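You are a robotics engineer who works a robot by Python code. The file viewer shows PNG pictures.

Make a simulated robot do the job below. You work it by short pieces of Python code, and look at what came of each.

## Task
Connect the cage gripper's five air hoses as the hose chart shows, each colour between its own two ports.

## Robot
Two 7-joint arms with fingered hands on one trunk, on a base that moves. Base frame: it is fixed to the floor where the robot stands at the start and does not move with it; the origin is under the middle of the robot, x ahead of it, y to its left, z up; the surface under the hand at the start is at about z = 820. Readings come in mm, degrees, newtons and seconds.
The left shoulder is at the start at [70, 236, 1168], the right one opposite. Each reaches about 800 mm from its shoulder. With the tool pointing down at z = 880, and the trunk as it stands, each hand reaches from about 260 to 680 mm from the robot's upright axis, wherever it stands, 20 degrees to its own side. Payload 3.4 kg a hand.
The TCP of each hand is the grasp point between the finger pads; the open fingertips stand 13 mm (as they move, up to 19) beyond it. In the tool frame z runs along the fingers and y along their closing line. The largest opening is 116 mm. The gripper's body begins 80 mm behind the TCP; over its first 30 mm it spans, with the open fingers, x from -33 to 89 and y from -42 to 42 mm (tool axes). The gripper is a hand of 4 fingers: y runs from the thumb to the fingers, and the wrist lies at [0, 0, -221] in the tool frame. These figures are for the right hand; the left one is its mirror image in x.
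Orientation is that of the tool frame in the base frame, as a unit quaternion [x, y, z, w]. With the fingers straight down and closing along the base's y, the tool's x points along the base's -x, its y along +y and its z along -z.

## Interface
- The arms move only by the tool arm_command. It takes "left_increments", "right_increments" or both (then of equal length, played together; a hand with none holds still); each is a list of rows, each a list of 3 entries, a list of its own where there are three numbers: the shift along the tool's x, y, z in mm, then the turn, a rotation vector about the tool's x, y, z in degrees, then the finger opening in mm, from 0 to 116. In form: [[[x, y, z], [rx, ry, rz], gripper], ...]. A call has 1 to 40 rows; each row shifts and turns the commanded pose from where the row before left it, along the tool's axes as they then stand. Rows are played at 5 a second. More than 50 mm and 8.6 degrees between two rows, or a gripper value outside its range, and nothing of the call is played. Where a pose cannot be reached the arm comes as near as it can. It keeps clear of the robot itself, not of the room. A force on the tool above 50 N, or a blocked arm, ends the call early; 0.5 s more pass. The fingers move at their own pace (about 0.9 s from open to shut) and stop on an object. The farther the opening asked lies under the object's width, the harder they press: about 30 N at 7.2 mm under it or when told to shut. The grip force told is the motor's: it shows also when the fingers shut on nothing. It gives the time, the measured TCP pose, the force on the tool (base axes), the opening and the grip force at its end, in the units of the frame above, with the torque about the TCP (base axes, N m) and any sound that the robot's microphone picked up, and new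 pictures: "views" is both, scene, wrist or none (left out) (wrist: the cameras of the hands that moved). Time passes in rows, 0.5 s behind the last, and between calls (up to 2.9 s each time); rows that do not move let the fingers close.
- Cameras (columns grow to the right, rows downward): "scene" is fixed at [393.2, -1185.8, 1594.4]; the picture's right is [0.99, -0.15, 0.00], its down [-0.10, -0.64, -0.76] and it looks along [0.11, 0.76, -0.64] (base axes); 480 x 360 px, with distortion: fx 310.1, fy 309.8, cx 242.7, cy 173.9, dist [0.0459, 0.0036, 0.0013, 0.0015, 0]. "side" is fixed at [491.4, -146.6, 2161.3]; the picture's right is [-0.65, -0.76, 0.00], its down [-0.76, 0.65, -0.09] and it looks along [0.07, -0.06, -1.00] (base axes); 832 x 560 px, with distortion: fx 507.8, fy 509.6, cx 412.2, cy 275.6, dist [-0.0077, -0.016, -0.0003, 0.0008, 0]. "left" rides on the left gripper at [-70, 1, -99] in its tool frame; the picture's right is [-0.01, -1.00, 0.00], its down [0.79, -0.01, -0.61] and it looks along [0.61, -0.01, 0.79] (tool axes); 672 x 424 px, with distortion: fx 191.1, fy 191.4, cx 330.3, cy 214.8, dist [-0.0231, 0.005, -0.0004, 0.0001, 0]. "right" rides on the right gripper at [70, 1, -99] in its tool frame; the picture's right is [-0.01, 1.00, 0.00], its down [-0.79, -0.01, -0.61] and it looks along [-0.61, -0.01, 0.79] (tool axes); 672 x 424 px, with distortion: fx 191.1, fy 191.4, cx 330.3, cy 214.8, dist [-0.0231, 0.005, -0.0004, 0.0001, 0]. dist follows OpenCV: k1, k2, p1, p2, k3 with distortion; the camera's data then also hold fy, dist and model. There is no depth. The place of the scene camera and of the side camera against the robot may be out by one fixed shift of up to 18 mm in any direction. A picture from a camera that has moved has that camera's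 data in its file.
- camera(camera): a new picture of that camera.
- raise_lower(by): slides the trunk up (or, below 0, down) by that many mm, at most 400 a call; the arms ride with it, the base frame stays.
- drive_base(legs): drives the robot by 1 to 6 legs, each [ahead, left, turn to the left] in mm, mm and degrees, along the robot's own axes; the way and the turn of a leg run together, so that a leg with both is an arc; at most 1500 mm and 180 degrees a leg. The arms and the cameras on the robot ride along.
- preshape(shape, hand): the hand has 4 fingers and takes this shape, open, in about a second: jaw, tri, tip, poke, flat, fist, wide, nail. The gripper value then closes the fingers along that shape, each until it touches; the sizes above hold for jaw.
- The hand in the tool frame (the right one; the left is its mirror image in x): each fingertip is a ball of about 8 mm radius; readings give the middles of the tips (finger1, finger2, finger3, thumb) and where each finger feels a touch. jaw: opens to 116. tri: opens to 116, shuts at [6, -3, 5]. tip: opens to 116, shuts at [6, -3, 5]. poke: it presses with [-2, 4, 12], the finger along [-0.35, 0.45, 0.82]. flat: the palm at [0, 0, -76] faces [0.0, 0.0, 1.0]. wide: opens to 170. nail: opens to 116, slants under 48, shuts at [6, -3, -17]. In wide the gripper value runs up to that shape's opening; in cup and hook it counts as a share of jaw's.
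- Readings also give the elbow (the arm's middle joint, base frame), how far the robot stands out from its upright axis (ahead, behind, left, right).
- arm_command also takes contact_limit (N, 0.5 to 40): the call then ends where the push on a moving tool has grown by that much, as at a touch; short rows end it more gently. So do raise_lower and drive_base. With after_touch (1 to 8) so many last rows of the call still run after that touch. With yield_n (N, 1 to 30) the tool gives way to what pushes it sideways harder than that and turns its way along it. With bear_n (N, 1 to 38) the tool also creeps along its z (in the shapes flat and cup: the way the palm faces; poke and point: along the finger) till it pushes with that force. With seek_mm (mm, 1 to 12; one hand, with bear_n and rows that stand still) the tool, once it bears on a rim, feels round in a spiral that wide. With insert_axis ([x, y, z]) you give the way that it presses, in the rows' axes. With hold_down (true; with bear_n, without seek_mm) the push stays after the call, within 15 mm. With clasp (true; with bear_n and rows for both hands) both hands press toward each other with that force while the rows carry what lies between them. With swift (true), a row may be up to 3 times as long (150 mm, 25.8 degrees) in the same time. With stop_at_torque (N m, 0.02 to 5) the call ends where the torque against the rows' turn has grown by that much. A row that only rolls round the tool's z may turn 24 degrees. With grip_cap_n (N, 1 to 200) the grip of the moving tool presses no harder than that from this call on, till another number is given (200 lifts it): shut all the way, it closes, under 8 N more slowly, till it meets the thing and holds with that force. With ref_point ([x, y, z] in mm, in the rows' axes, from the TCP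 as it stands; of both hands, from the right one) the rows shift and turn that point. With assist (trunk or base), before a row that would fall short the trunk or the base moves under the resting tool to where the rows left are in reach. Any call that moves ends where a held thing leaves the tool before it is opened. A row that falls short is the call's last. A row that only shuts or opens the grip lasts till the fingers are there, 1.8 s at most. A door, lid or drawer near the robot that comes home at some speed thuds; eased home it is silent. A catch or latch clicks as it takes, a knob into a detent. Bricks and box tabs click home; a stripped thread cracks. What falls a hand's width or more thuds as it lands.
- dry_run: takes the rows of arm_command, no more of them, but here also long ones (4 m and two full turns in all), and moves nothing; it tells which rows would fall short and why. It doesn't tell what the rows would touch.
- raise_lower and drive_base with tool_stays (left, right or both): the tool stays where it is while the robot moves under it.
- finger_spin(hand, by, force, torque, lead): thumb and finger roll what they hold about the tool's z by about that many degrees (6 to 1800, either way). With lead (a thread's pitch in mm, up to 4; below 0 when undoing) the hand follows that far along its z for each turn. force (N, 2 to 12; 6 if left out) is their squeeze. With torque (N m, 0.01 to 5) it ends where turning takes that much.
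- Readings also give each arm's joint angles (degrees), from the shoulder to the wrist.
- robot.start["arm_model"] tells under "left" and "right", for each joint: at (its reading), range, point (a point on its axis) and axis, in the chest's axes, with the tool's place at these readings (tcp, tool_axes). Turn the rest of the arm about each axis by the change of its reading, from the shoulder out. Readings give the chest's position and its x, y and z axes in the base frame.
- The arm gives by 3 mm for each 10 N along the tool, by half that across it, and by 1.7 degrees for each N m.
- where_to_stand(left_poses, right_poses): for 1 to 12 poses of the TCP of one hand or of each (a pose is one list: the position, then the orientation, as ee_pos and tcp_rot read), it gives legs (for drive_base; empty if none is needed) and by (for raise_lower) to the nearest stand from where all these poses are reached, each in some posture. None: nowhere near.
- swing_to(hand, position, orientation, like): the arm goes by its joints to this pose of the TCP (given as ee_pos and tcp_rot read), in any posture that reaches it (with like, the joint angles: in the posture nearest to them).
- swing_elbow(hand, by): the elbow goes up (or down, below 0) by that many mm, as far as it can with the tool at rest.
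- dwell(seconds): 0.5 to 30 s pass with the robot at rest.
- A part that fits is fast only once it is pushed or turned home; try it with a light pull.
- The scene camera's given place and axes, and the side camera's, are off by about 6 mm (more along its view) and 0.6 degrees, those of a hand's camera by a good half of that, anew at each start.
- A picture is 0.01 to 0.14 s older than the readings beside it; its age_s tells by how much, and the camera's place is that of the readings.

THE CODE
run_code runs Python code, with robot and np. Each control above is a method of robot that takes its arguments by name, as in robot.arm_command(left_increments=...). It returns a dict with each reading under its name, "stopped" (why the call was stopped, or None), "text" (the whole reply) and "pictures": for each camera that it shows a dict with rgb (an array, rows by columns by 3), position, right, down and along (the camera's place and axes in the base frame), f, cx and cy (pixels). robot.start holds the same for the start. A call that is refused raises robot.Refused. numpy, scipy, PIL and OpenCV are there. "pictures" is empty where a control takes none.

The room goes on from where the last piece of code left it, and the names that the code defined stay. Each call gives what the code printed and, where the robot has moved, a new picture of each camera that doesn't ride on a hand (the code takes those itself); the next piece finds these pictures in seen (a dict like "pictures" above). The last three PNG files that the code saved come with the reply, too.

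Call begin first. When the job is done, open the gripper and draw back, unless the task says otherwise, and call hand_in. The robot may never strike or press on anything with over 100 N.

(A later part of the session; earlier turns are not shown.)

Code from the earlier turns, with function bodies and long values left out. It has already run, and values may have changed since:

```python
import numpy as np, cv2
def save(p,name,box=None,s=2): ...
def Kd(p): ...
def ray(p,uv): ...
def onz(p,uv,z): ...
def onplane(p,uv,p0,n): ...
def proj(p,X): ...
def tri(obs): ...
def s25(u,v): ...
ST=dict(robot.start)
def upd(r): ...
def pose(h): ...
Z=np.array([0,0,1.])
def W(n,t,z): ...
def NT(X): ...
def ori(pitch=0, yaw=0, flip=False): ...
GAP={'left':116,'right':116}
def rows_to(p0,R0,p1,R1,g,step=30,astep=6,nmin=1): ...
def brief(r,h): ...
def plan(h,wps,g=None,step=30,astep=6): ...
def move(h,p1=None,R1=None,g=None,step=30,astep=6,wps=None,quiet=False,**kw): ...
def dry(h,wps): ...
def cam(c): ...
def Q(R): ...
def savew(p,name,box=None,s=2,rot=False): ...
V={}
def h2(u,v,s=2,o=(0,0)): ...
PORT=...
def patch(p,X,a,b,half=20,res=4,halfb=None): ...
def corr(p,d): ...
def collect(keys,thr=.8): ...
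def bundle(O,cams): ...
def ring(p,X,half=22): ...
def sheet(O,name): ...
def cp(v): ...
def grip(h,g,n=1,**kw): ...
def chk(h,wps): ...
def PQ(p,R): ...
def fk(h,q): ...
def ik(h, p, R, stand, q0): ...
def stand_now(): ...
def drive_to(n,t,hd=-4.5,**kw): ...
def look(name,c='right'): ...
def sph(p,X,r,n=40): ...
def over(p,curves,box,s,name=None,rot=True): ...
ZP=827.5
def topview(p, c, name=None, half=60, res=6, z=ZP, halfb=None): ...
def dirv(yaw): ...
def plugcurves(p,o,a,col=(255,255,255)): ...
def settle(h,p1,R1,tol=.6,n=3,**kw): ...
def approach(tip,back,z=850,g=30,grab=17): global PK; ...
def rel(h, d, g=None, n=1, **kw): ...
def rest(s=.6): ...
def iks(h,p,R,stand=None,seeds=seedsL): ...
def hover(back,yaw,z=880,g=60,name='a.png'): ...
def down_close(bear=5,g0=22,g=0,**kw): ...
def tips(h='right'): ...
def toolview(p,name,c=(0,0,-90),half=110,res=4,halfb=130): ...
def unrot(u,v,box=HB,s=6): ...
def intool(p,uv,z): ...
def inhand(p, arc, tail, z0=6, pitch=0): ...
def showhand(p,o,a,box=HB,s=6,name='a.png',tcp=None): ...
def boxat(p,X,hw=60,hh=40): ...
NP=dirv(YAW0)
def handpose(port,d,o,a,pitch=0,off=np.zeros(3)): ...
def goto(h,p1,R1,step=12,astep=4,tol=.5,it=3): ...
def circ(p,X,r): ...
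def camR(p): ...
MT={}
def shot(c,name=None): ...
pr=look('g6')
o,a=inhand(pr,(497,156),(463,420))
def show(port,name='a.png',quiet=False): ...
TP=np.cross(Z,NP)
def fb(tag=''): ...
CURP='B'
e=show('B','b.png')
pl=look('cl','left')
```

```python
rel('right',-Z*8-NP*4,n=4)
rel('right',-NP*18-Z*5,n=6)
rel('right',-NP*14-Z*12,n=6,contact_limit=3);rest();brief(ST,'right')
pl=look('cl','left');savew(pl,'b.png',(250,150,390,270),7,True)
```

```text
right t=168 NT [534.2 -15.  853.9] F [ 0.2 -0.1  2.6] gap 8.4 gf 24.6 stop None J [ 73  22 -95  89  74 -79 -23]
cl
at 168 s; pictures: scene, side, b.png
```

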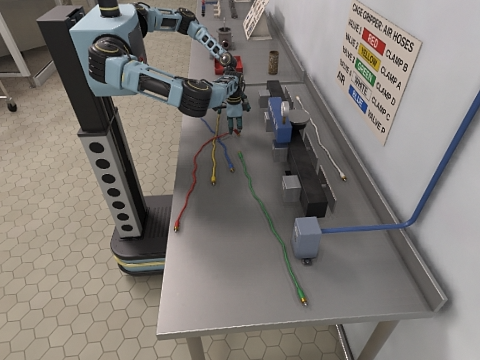

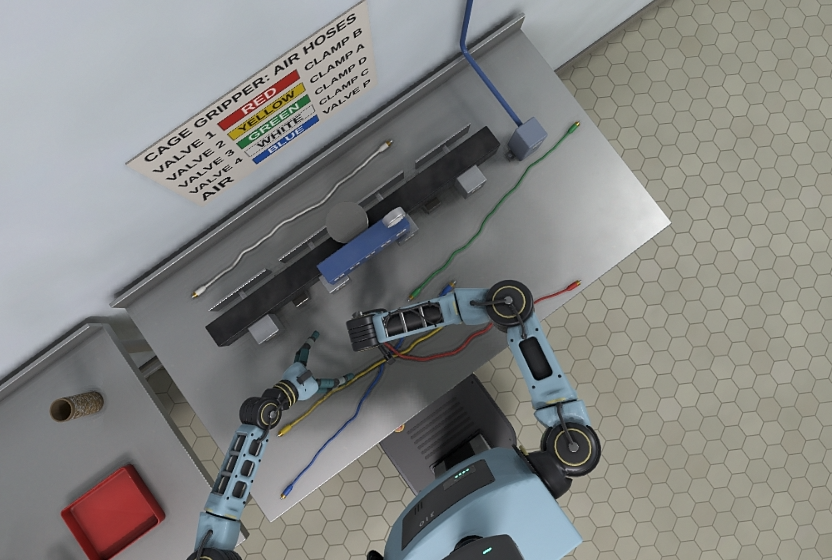

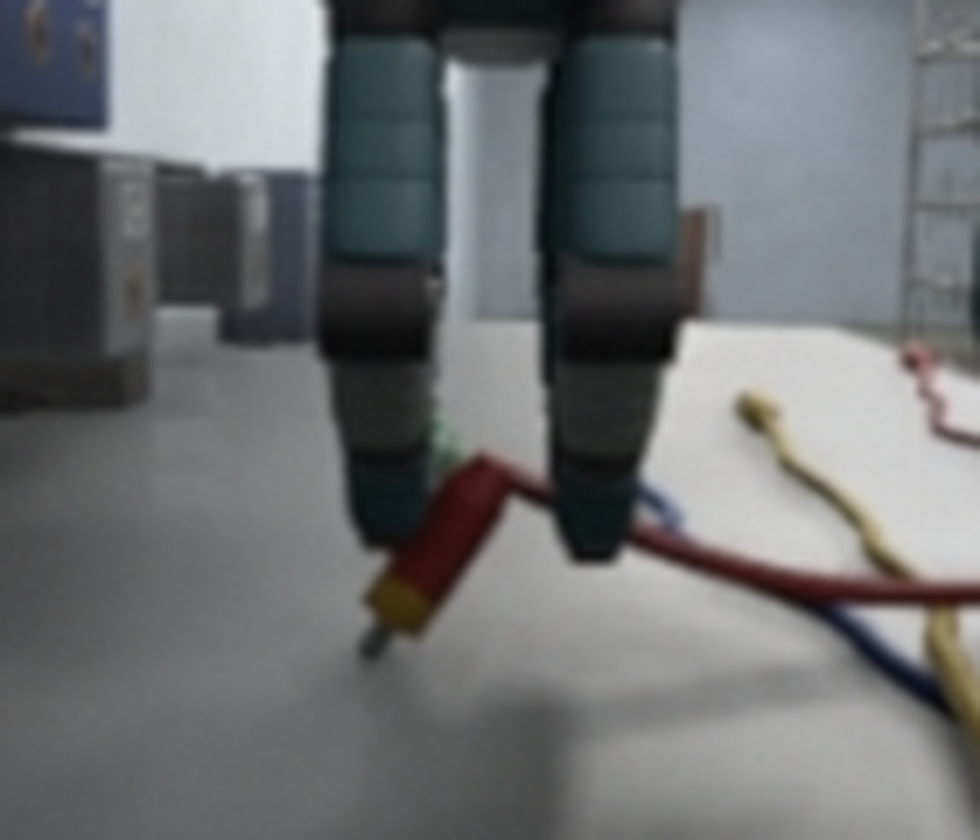

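```python
rel('right',-NP*6-Z*8,n=5,contact_limit=4);brief(ST,'right')
r=grip('right',22,4);r=rest(1)
pl=look('cl','left');savew(pl,'b.png',(250,150,390,270),7,True)
r=grip('right',50,4);r=rel('right',Z*35,n=4);r=rest()
p=look('g9');topview(p,W(540,0,0),'a.png',70,6);
```

```text
right t=170 NT [530.4 -14.9 849. ] F [1.  0.4 2.6] gap 5.9 gf 14.2 stop stopped in row 5 (right hand): the force on the tool changed by as much as was asked; the commanded pose now lies on the row's line, as far along as the tool got J [ 72  23 -95  90  72 -78 -22]
   > right_touch: [-, [-13.8, 5.4, 10.2], [-14.1, -5.2, 9.5], -]
cl 
g9 C(0.8,-0.2) B(1.0,-0.1) P(1.1,-0.3)
at 176 s; pictures: scene, side, b.png, a.png
```

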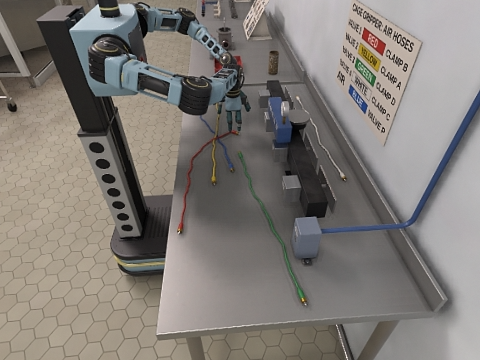

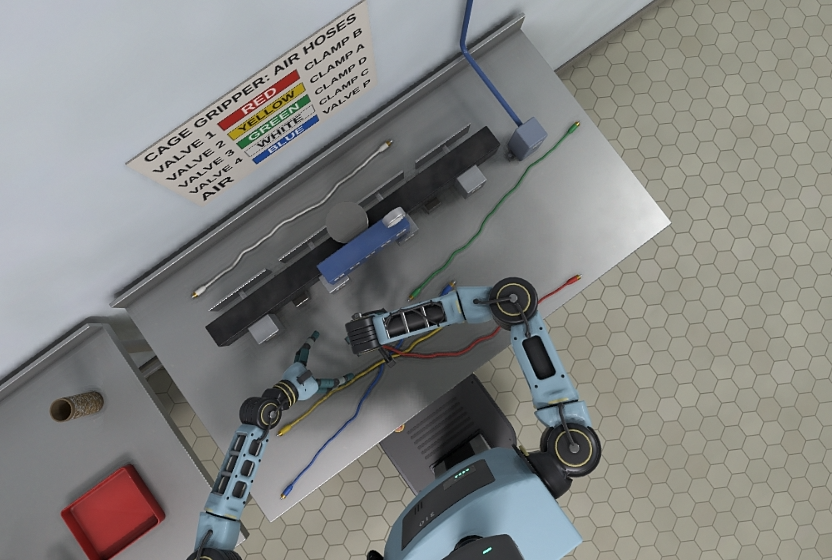

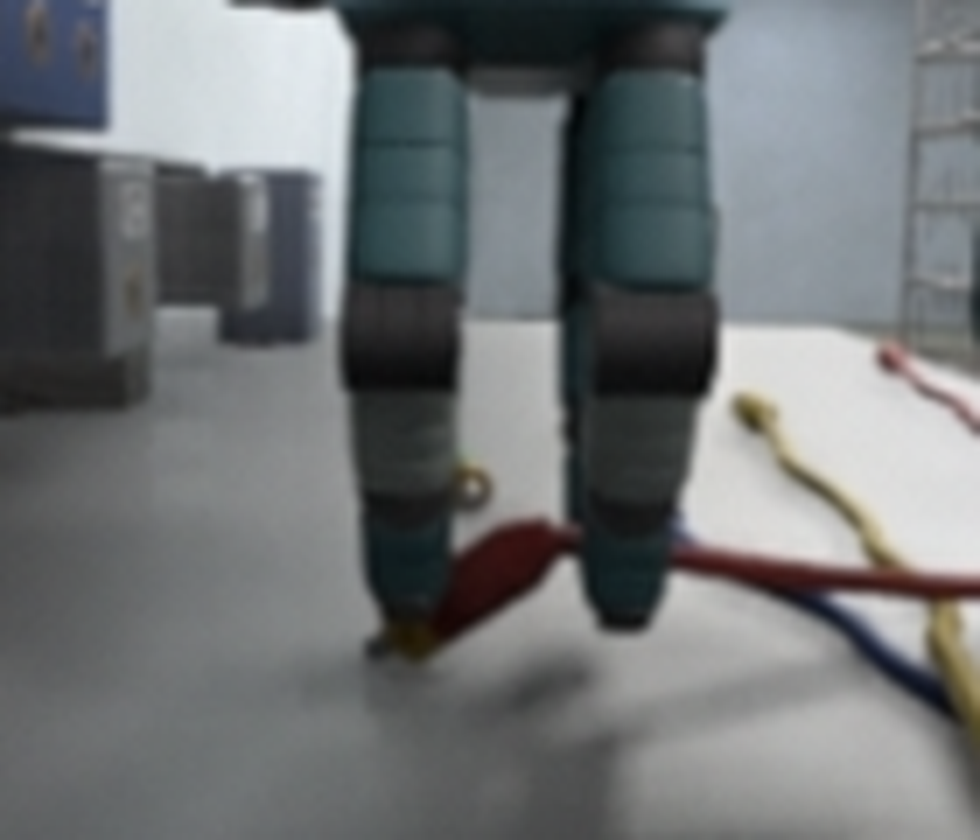

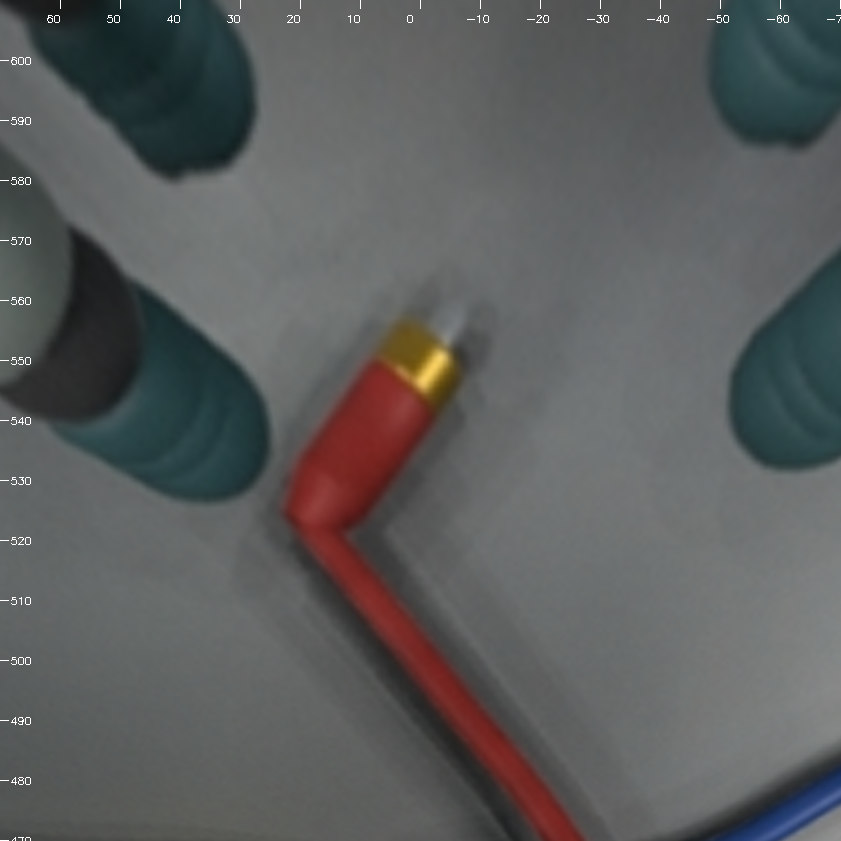

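```python
move('left',W(530,170,895),ori(45,-85,True))
r=upd(robot.preshape(shape='nail',hand='right'));GAP['right']=116
r=grip('right',26,4);tips()
approach((559,-7.5),(522,18.5),z=838,g=26,grab=19);rest()
HB=(250,140,410,300)
p=look('g2');over(p,plugcurves(p,PK['o'],PK['a']),HB,6,'a.png')
pl=look('cl','left');savew(pl,'b.png',(250,130,410,270),7,True)
```

```text
left t=177 NT [530.  169.8 896.4] F [-0.1  0.8  0.4] gap 115.1 gf 0.0 stop None J [ 71  62 -97 102 -59  42  20]
    err 1.4 mm 0.4 deg
   tips [[19.4, 20.7, -17.7], [-19.4, 19.6, -16.9], [-19.4, -21.2, -16.3], [18.6, -20.8, -17.2]] touch []
yaw -35.09581678702612 len 45.221676218380054
right t=183 NT [520.5  18.8 835.7] F [ 1.4  0.4 -0.2] gap 25.6 gf 0.0 stop None J [ 68  16 -93  85  70 -80  17]
    err 2.5 mm 0.8 deg
settled [520.6  20.5 837.6] err [ 0.4  0.7 -0.4] 0.33 deg
g2 
cl A(2.0,-0.4)
at 185 s; pictures: scene, side, a.png, b.png
```

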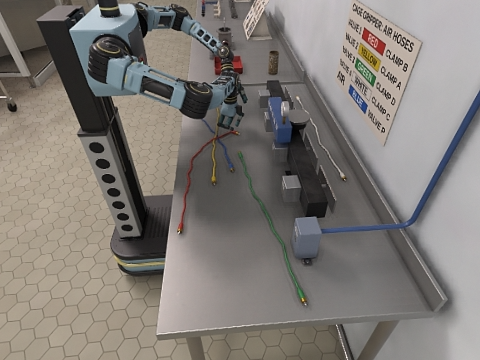

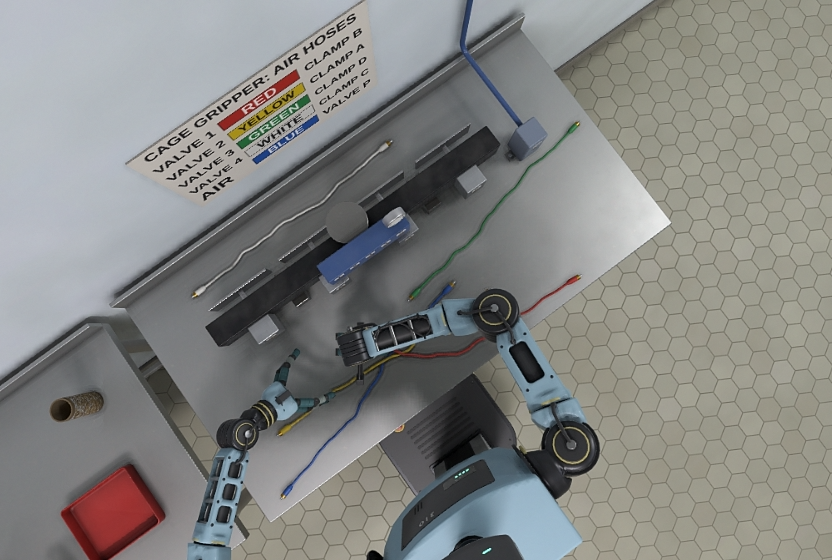

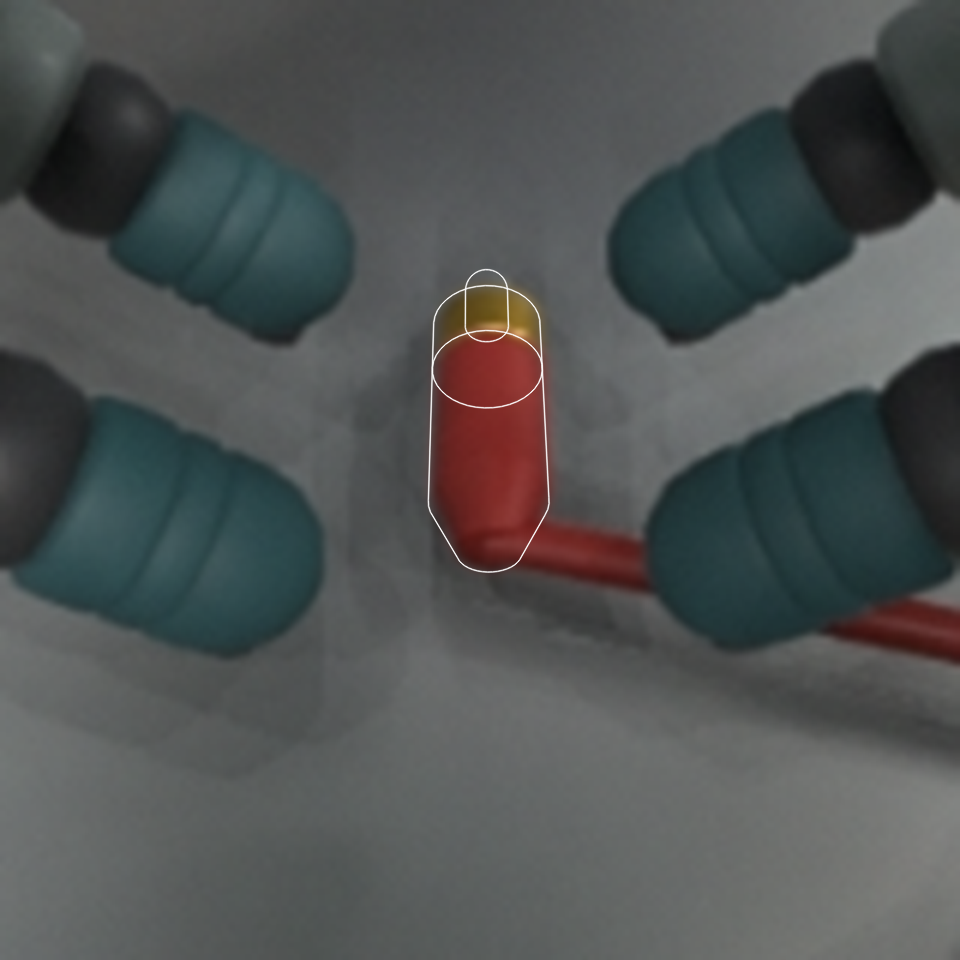

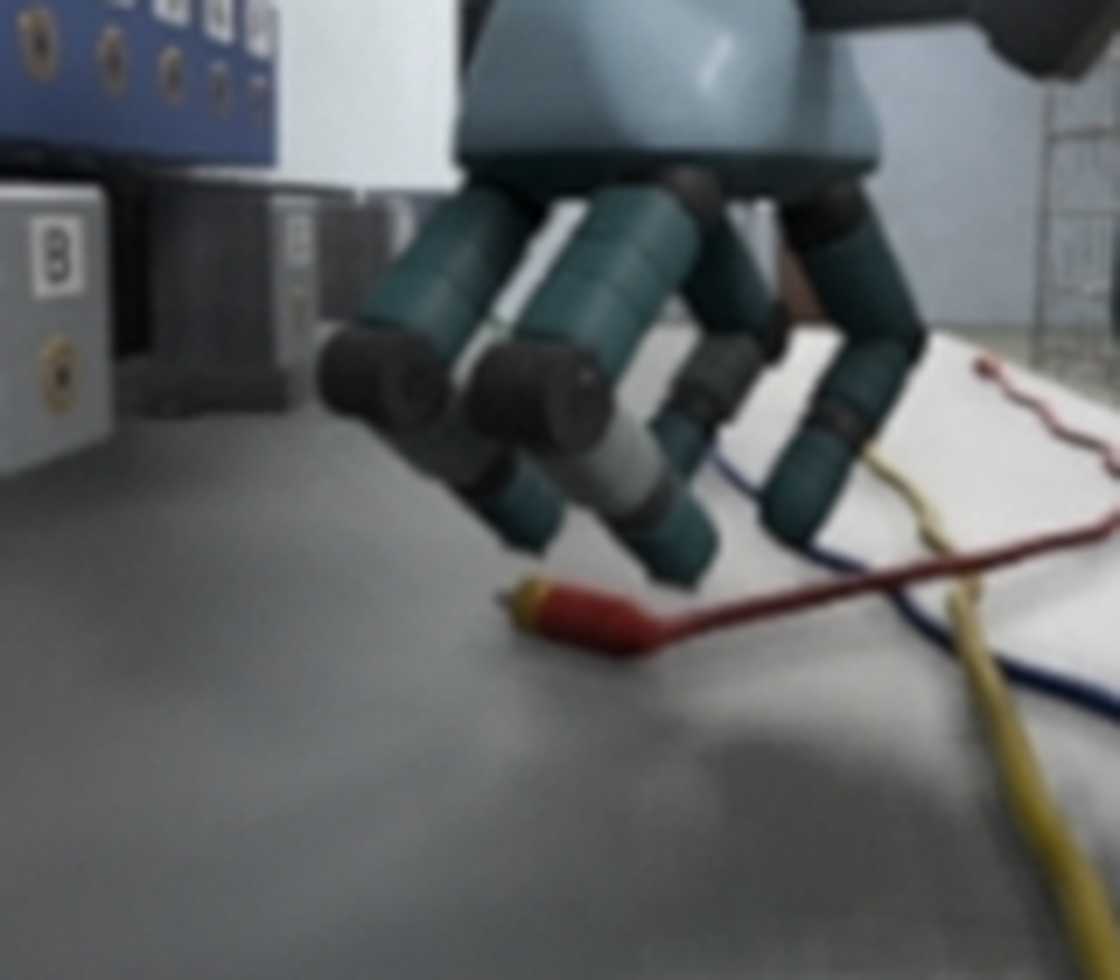

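```python
rel('right',-Z*19,n=6,contact_limit=3);brief(ST,'right')
r=rel('right',np.zeros(3),n=5,bear_n=3);brief(r,'right');tips()
p=look('g3');over(p,[],HB,6,'a.png')
r=grip('right',0,8,bear_n=3,grip_cap_n=5);brief(r,'right');tips()
p=look('g4');over(p,[],HB,6,'b.png')
pl=look('cl','left');savew(pl,'c.png',(270,140,390,240),9,True)
```

```text
right t=186 NT [520.   21.  818.8] F [-0.   0.3  0.2] gap 25.6 gf 0.1 stop None J [ 66  15 -94  83  68 -78  16]
right t=188 NT [519.8  19.7 814.8] F [ 0.5  0.1 -1.1] gap 25.6 gf 0.1 stop None J [ 66  15 -94  83  68 -78  16]
   tips [[19.4, 20.7, -17.7], [-19.3, 20.4, -17.1], [-19.4, -21.2, -16.3], [18.6, -20.8, -17.2]] touch []
g3 
right t=190 NT [520.1  19.9 813. ] F [ 0.2 -0.2  3.4] gap 2.3 gf 5.7 stop None J [ 66  15 -94  83  68 -78  16]
   > right_touch: [-, [-19.0, 6.4, -16.7], [-18.8, -6.0, -15.7], -]
   tips [[19.6, 7.3, -19.1], [-18.8, 12.1, -18.2], [-18.3, -11.8, -18.1], [19.2, -6.8, -18.7]] touch ['right_touch: [-, [-19.0, 6.4, -16.7], [-18.8, -6.0, -15.7], -]']
g4 
cl A(2.1,-0.5)
at 190 s; pictures: scene, side, a.png, b.png, c.png
```

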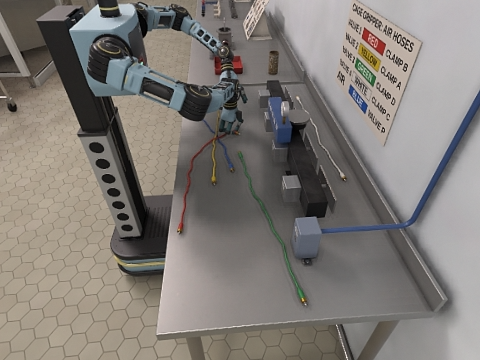

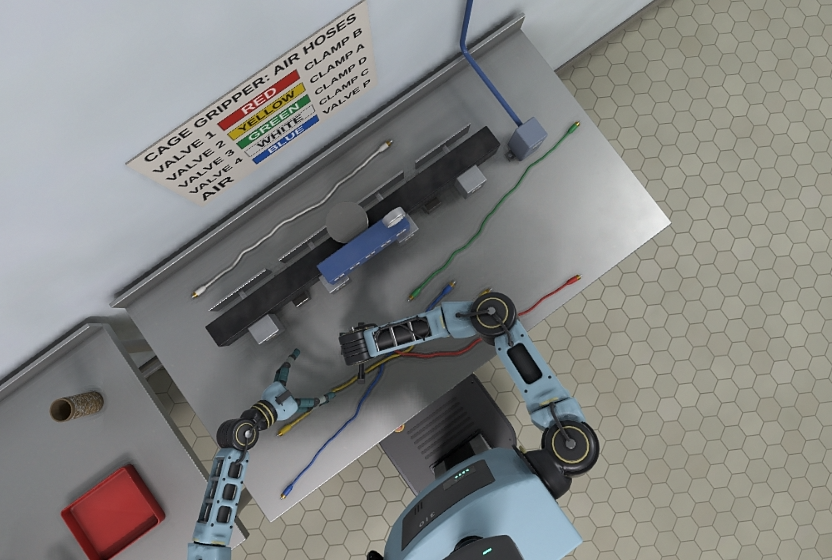

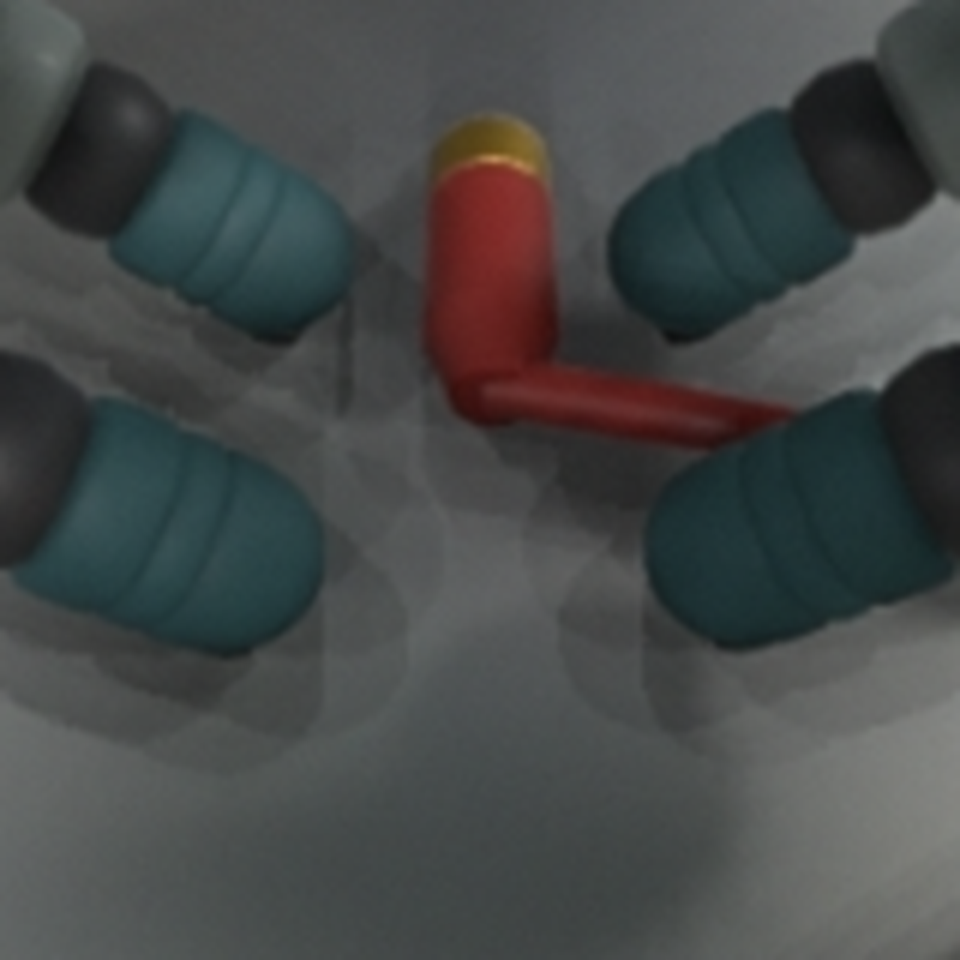

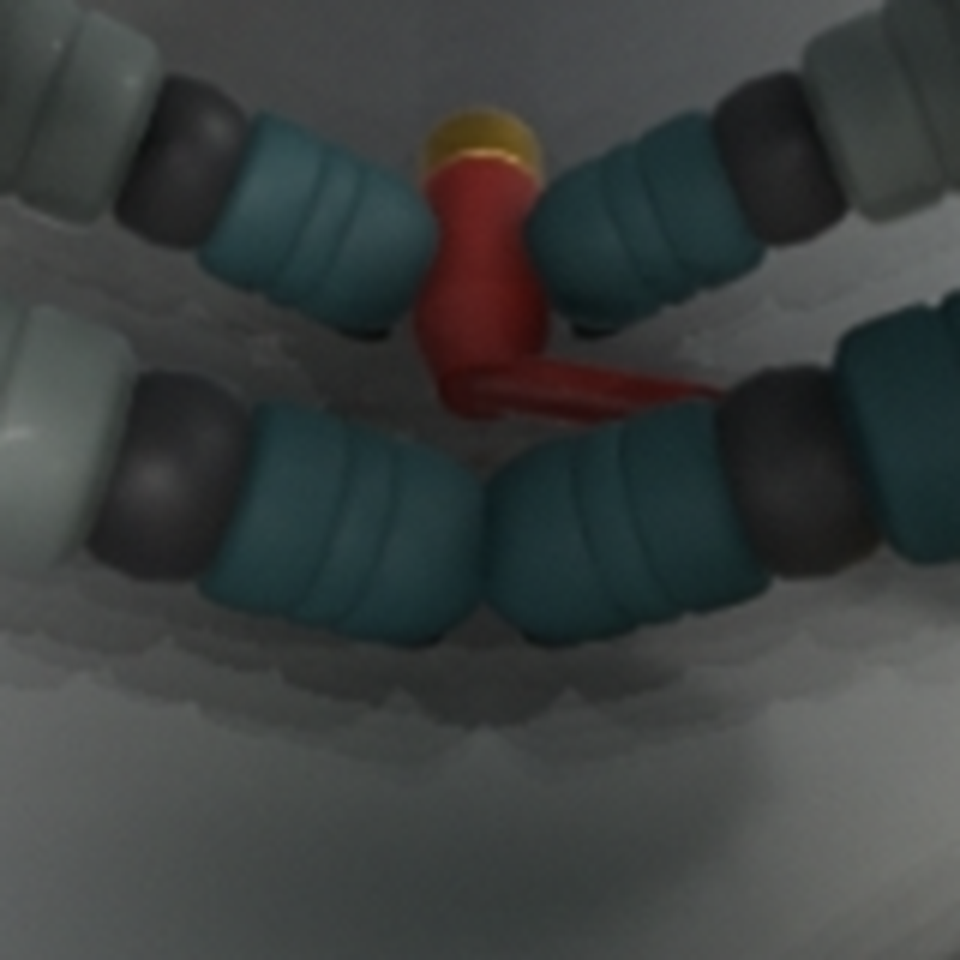

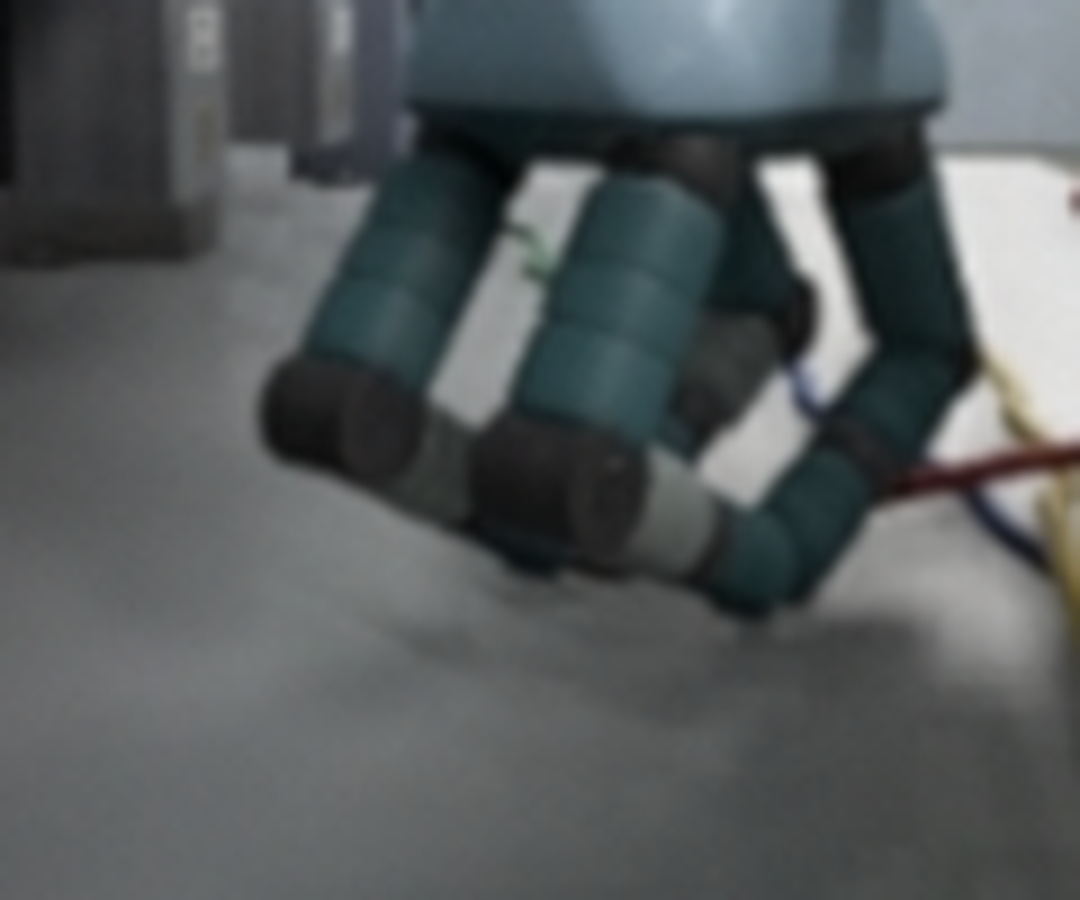

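```python
rel('right',Z*4,n=2)
p0,_=pose('right')
move('right',W(524,14,816),ori(0,30),step=5,astep=5);rest()
p=look('g4');over(p,[],HB,6,'b.png')
r=rel('right',-Z*2,n=2);r=grip('right',40,4,grip_cap_n=200);r=rel('right',Z*60,n=5)
r=upd(robot.preshape(shape='jaw',hand='right'));GAP['right']=116
r=grip('right',60,3);rest()
p=look('g9');topview(p,W(540,20,0),'a.png',60,7);
```

```text
right t=194 NT [523.8  12.2 817.2] F [ 0.1  1.  -0.7] gap 2.2 gf 5.0 stop None J [ 70  16 -98  84  72 -74 -49]
   > right_touch: [-, [-18.7, 5.7, -16.0], [-18.9, -6.7, -15.6], -]
    err 2.1 mm 0.6 deg
g4 
g9
at 204 s; pictures: scene, side, b.png, a.png
```

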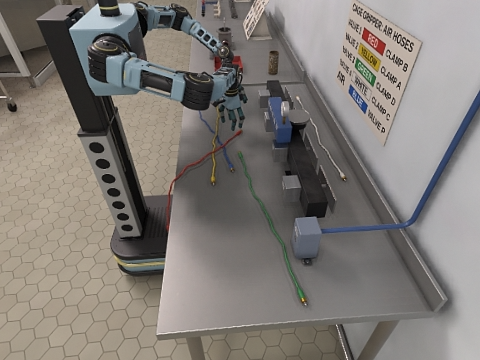

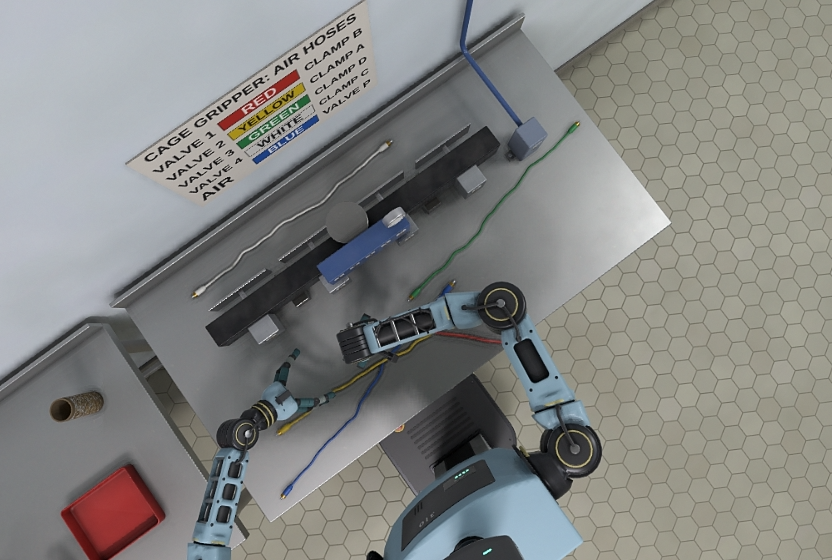

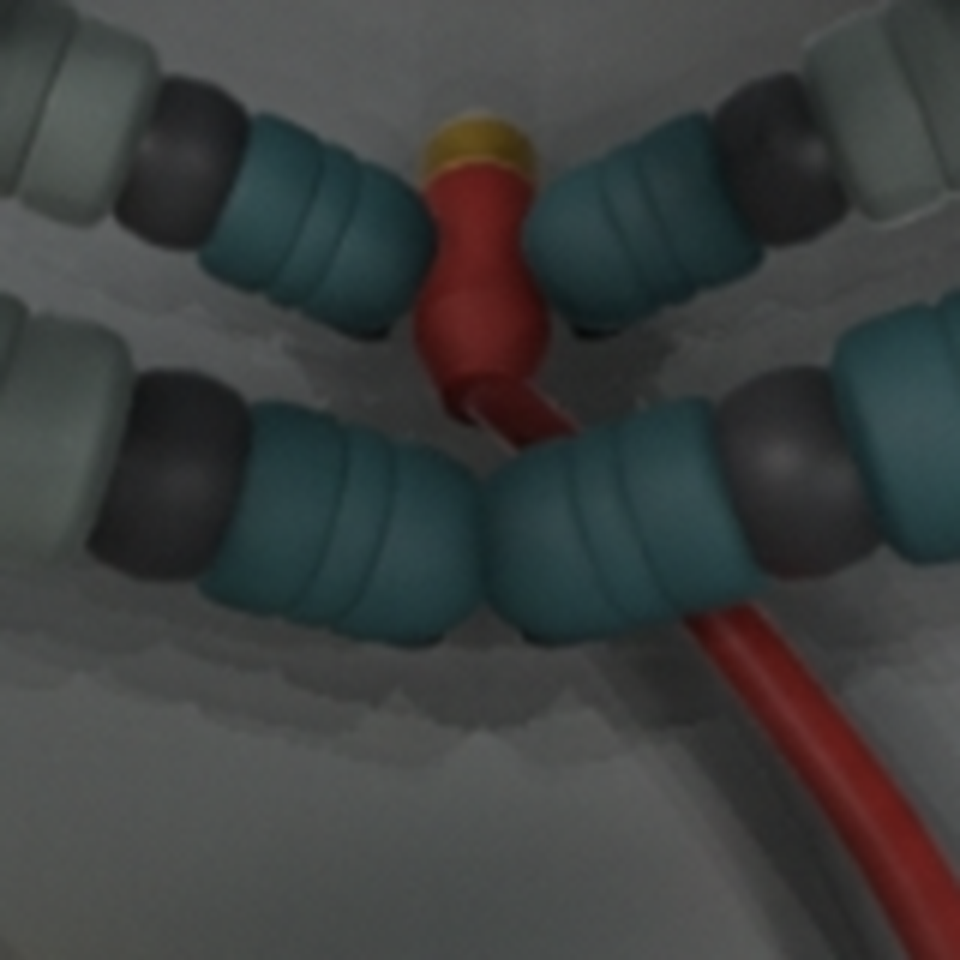

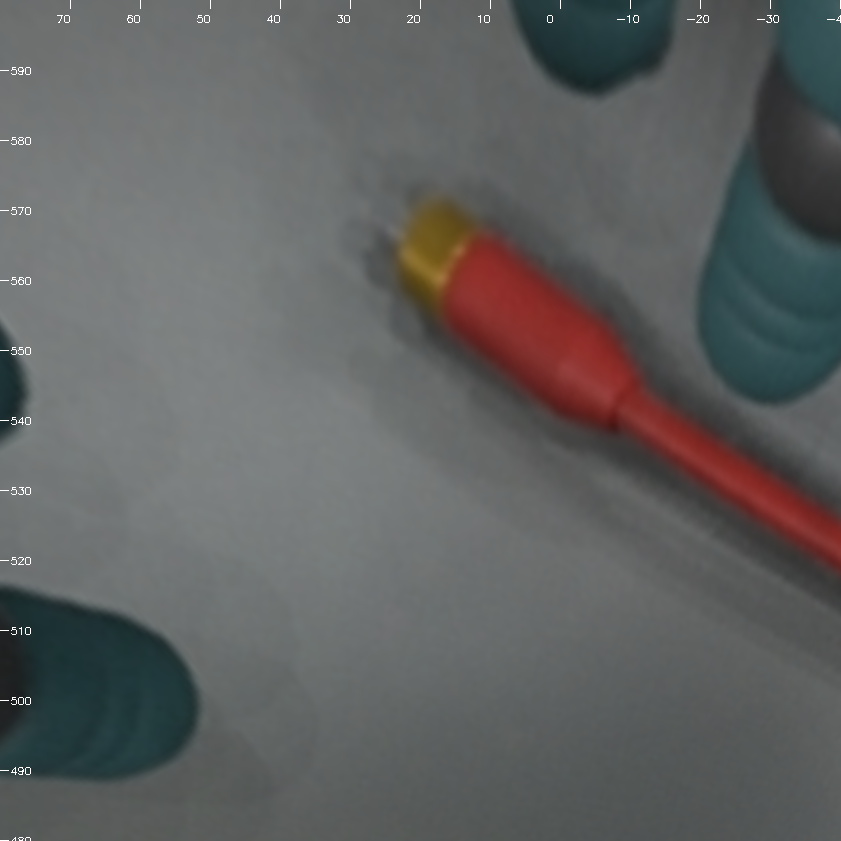

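```python
save(seen['scene'],'a.png',(130,100,280,260),7)
save(seen['side'],'b.png',(320,240,620,420),4)
print(onz(seen['scene'],(170,190),823),NT(onz(seen['scene'],(170,190),823)))
```

```text
[ 254.7 -331.6  823. ] [ 281.8 -308.9  823. ]
at 204 s; pictures: a.png, b.png
```

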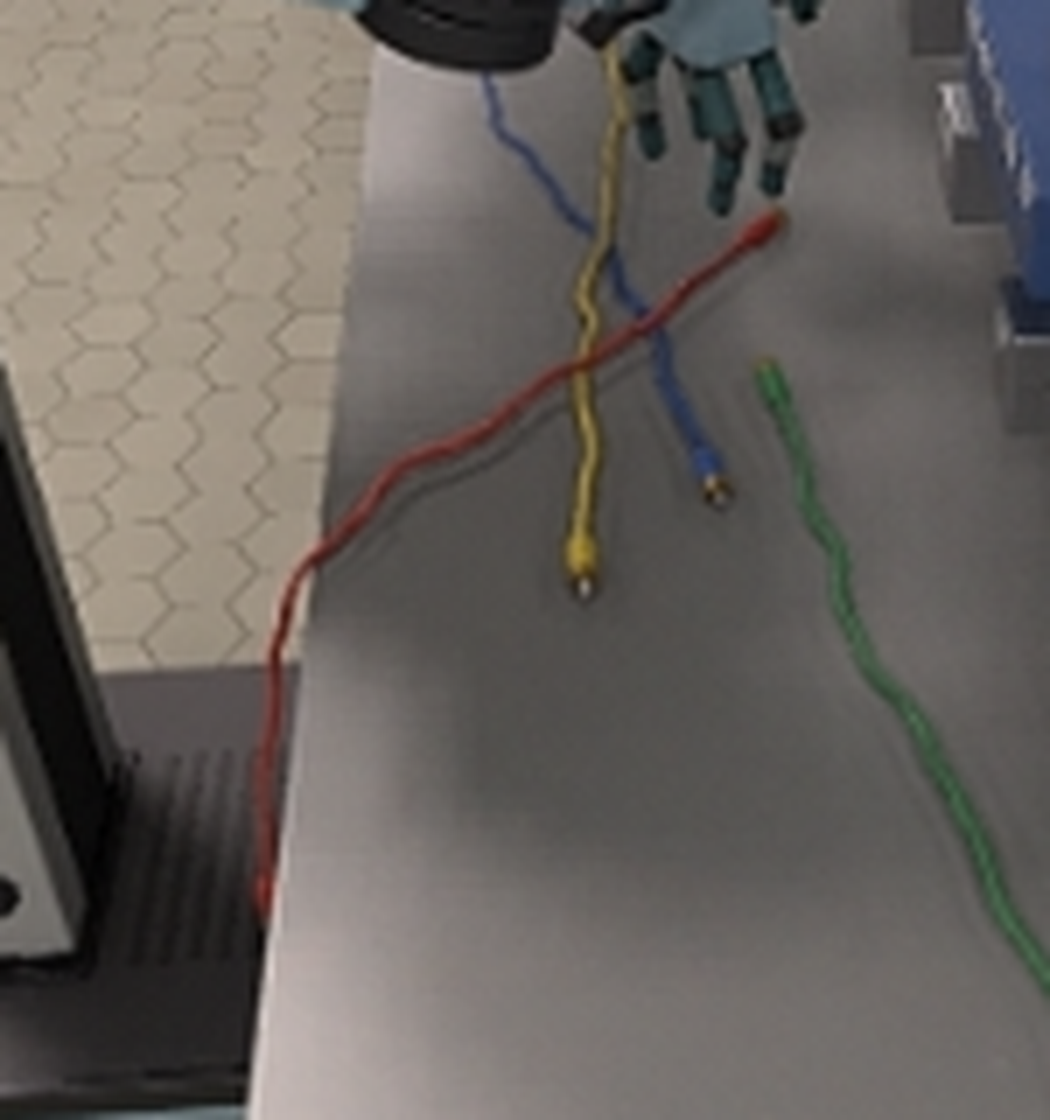

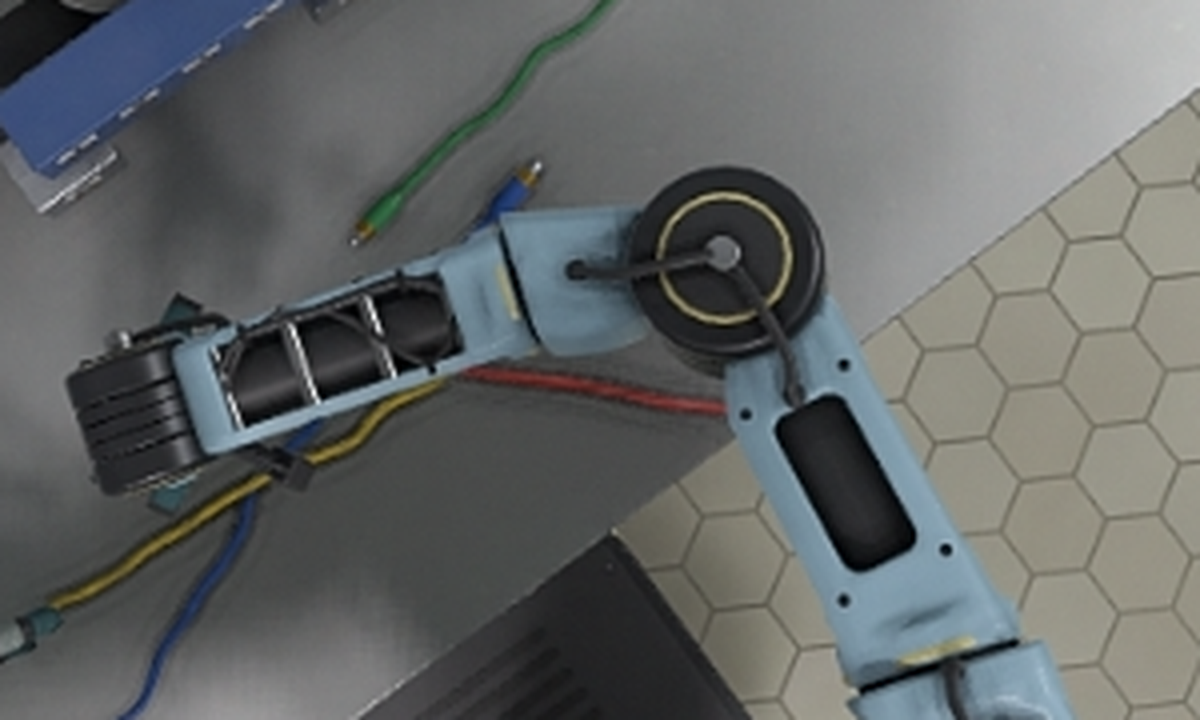

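```python
HB=(250,120,410,280)
def approach(tip,back,z=850,g=30,grab=20):
    global PK
    tip=np.array(tip,float);back=np.array(back,float);d=tip-back;yaw=np.degrees(np.arctan2(d[1],d[0]))
    a_=dirv(yaw);o_=W(*((tip+back)/2),ZP)+a_*13.0
    PK=dict(o=o_,a=a_,yaw=yaw,tcp=o_-a_*(grab+19))
    t=PK['tcp'].copy();t[2]=z;print('yaw %.1f len %.1f'%(yaw,np.linalg.norm(d)))
    move('right',t,ori(0,yaw),g=g,step=15,astep=5,quiet=True);rest(.5)
    p=look('g2');over(p,plugcurves(p,PK['o'],PK['a']),HB,6,'a.png');return p
p=approach((570,26.5),(542,-9.5),g=34)
tp,tR=p['tcp'];print('offset',tR.T@(PK['tcp']-tp))
```

```text
yaw 52.1 len 45.6
g2 
offset [ 0.6  0.3 22.7]
at 207 s; pictures: scene, side, a.png
```

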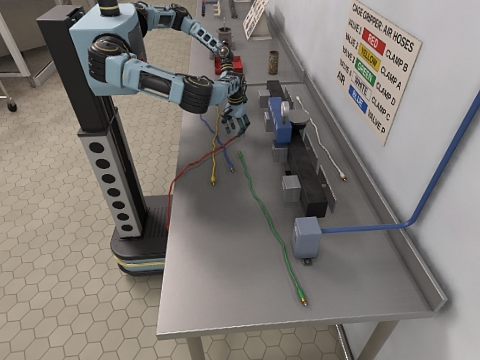

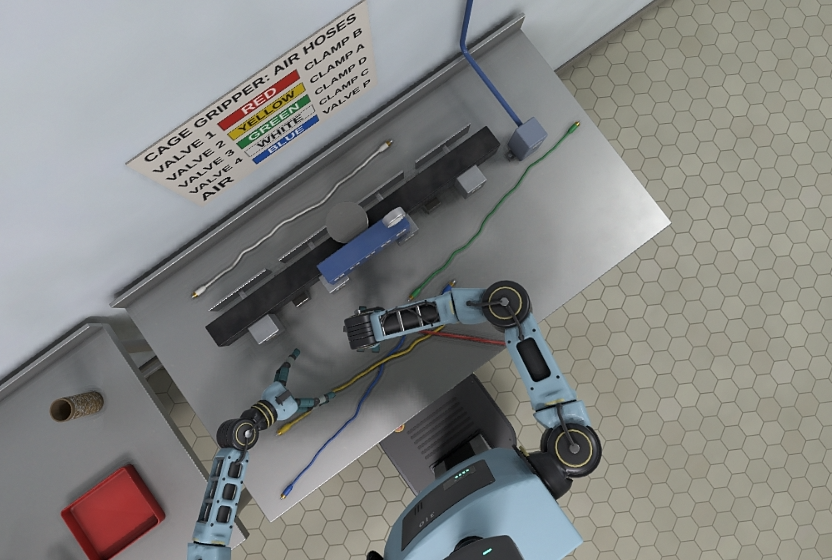

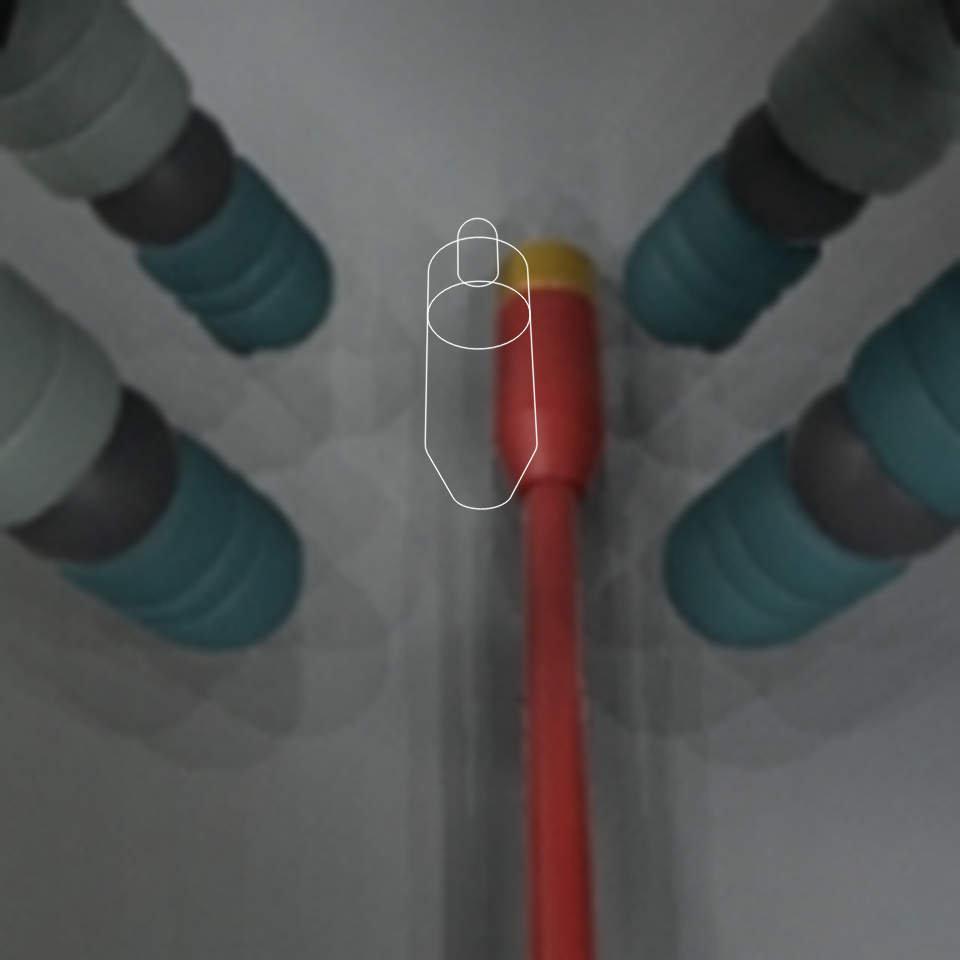

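```python
R=pose('right')[1]
rel('right',-R[:,1]*8.8+R[:,0]*1-Z*8,n=3);rel('right',-Z*7,n=3)
p=look('g3');over(p,[],HB,6,'a.png')
r=grip('right',22,8,bear_n=12);brief(r,'right');tips()
r=grip('right',0,8,bear_n=12,grip_cap_n=8);brief(r,'right');tips()
p=look('g4');over(p,[],HB,6,'b.png');
```

```text
g3 
right t=212 NT [547.8 -19.  834.6] F [ 0.6 -2.6 13.3] gap 23.8 gf 0.0 stop None J [ 73  20 -98  84  74 -74 -75]
   > right_touch: [[19.6, 21.4, 14.1], [-17.7, 21.9, 14.0], [-17.5, -22.7, 14.3], [20.4, -23.3, 14.1]]
   tips [[18.9, 18.7, 5.2], [-18.9, 19.9, 4.7], [-19.2, -21.2, 5.2], [19.0, -21.0, 5.0]] touch ['right_touch: [[19.6, 21.4, 14.1], [-17.7, 21.9, 14.0], [-17.5, -22.7, 14.3], [20.4, -23.3, 14.1]]']
right t=214 NT [546.8 -18.3 833.5] F [-0.3  1.2 10.3] gap 3.6 gf 7.9 stop None J [ 73  20 -98  83  75 -74 -75]
   > right_touch: [[19.2, 12.6, 14.1], [-17.8, 8.3, 6.3], [-18.6, -6.4, 5.7], [17.5, -7.7, 14.1]]
   tips [[18.5, 10.9, 4.0], [-19.2, 13.1, 4.8], [-19.3, -11.6, 4.4], [19.6, -8.1, 5.1]] touch ['right_touch: [[19.2, 12.6, 14.1], [-17.8, 8.3, 6.3], [-18.6, -6.4, 5.7], [17.5, -7.7, 14.1]]']
g4
at 214 s; pictures: scene, side, a.png, b.png
```

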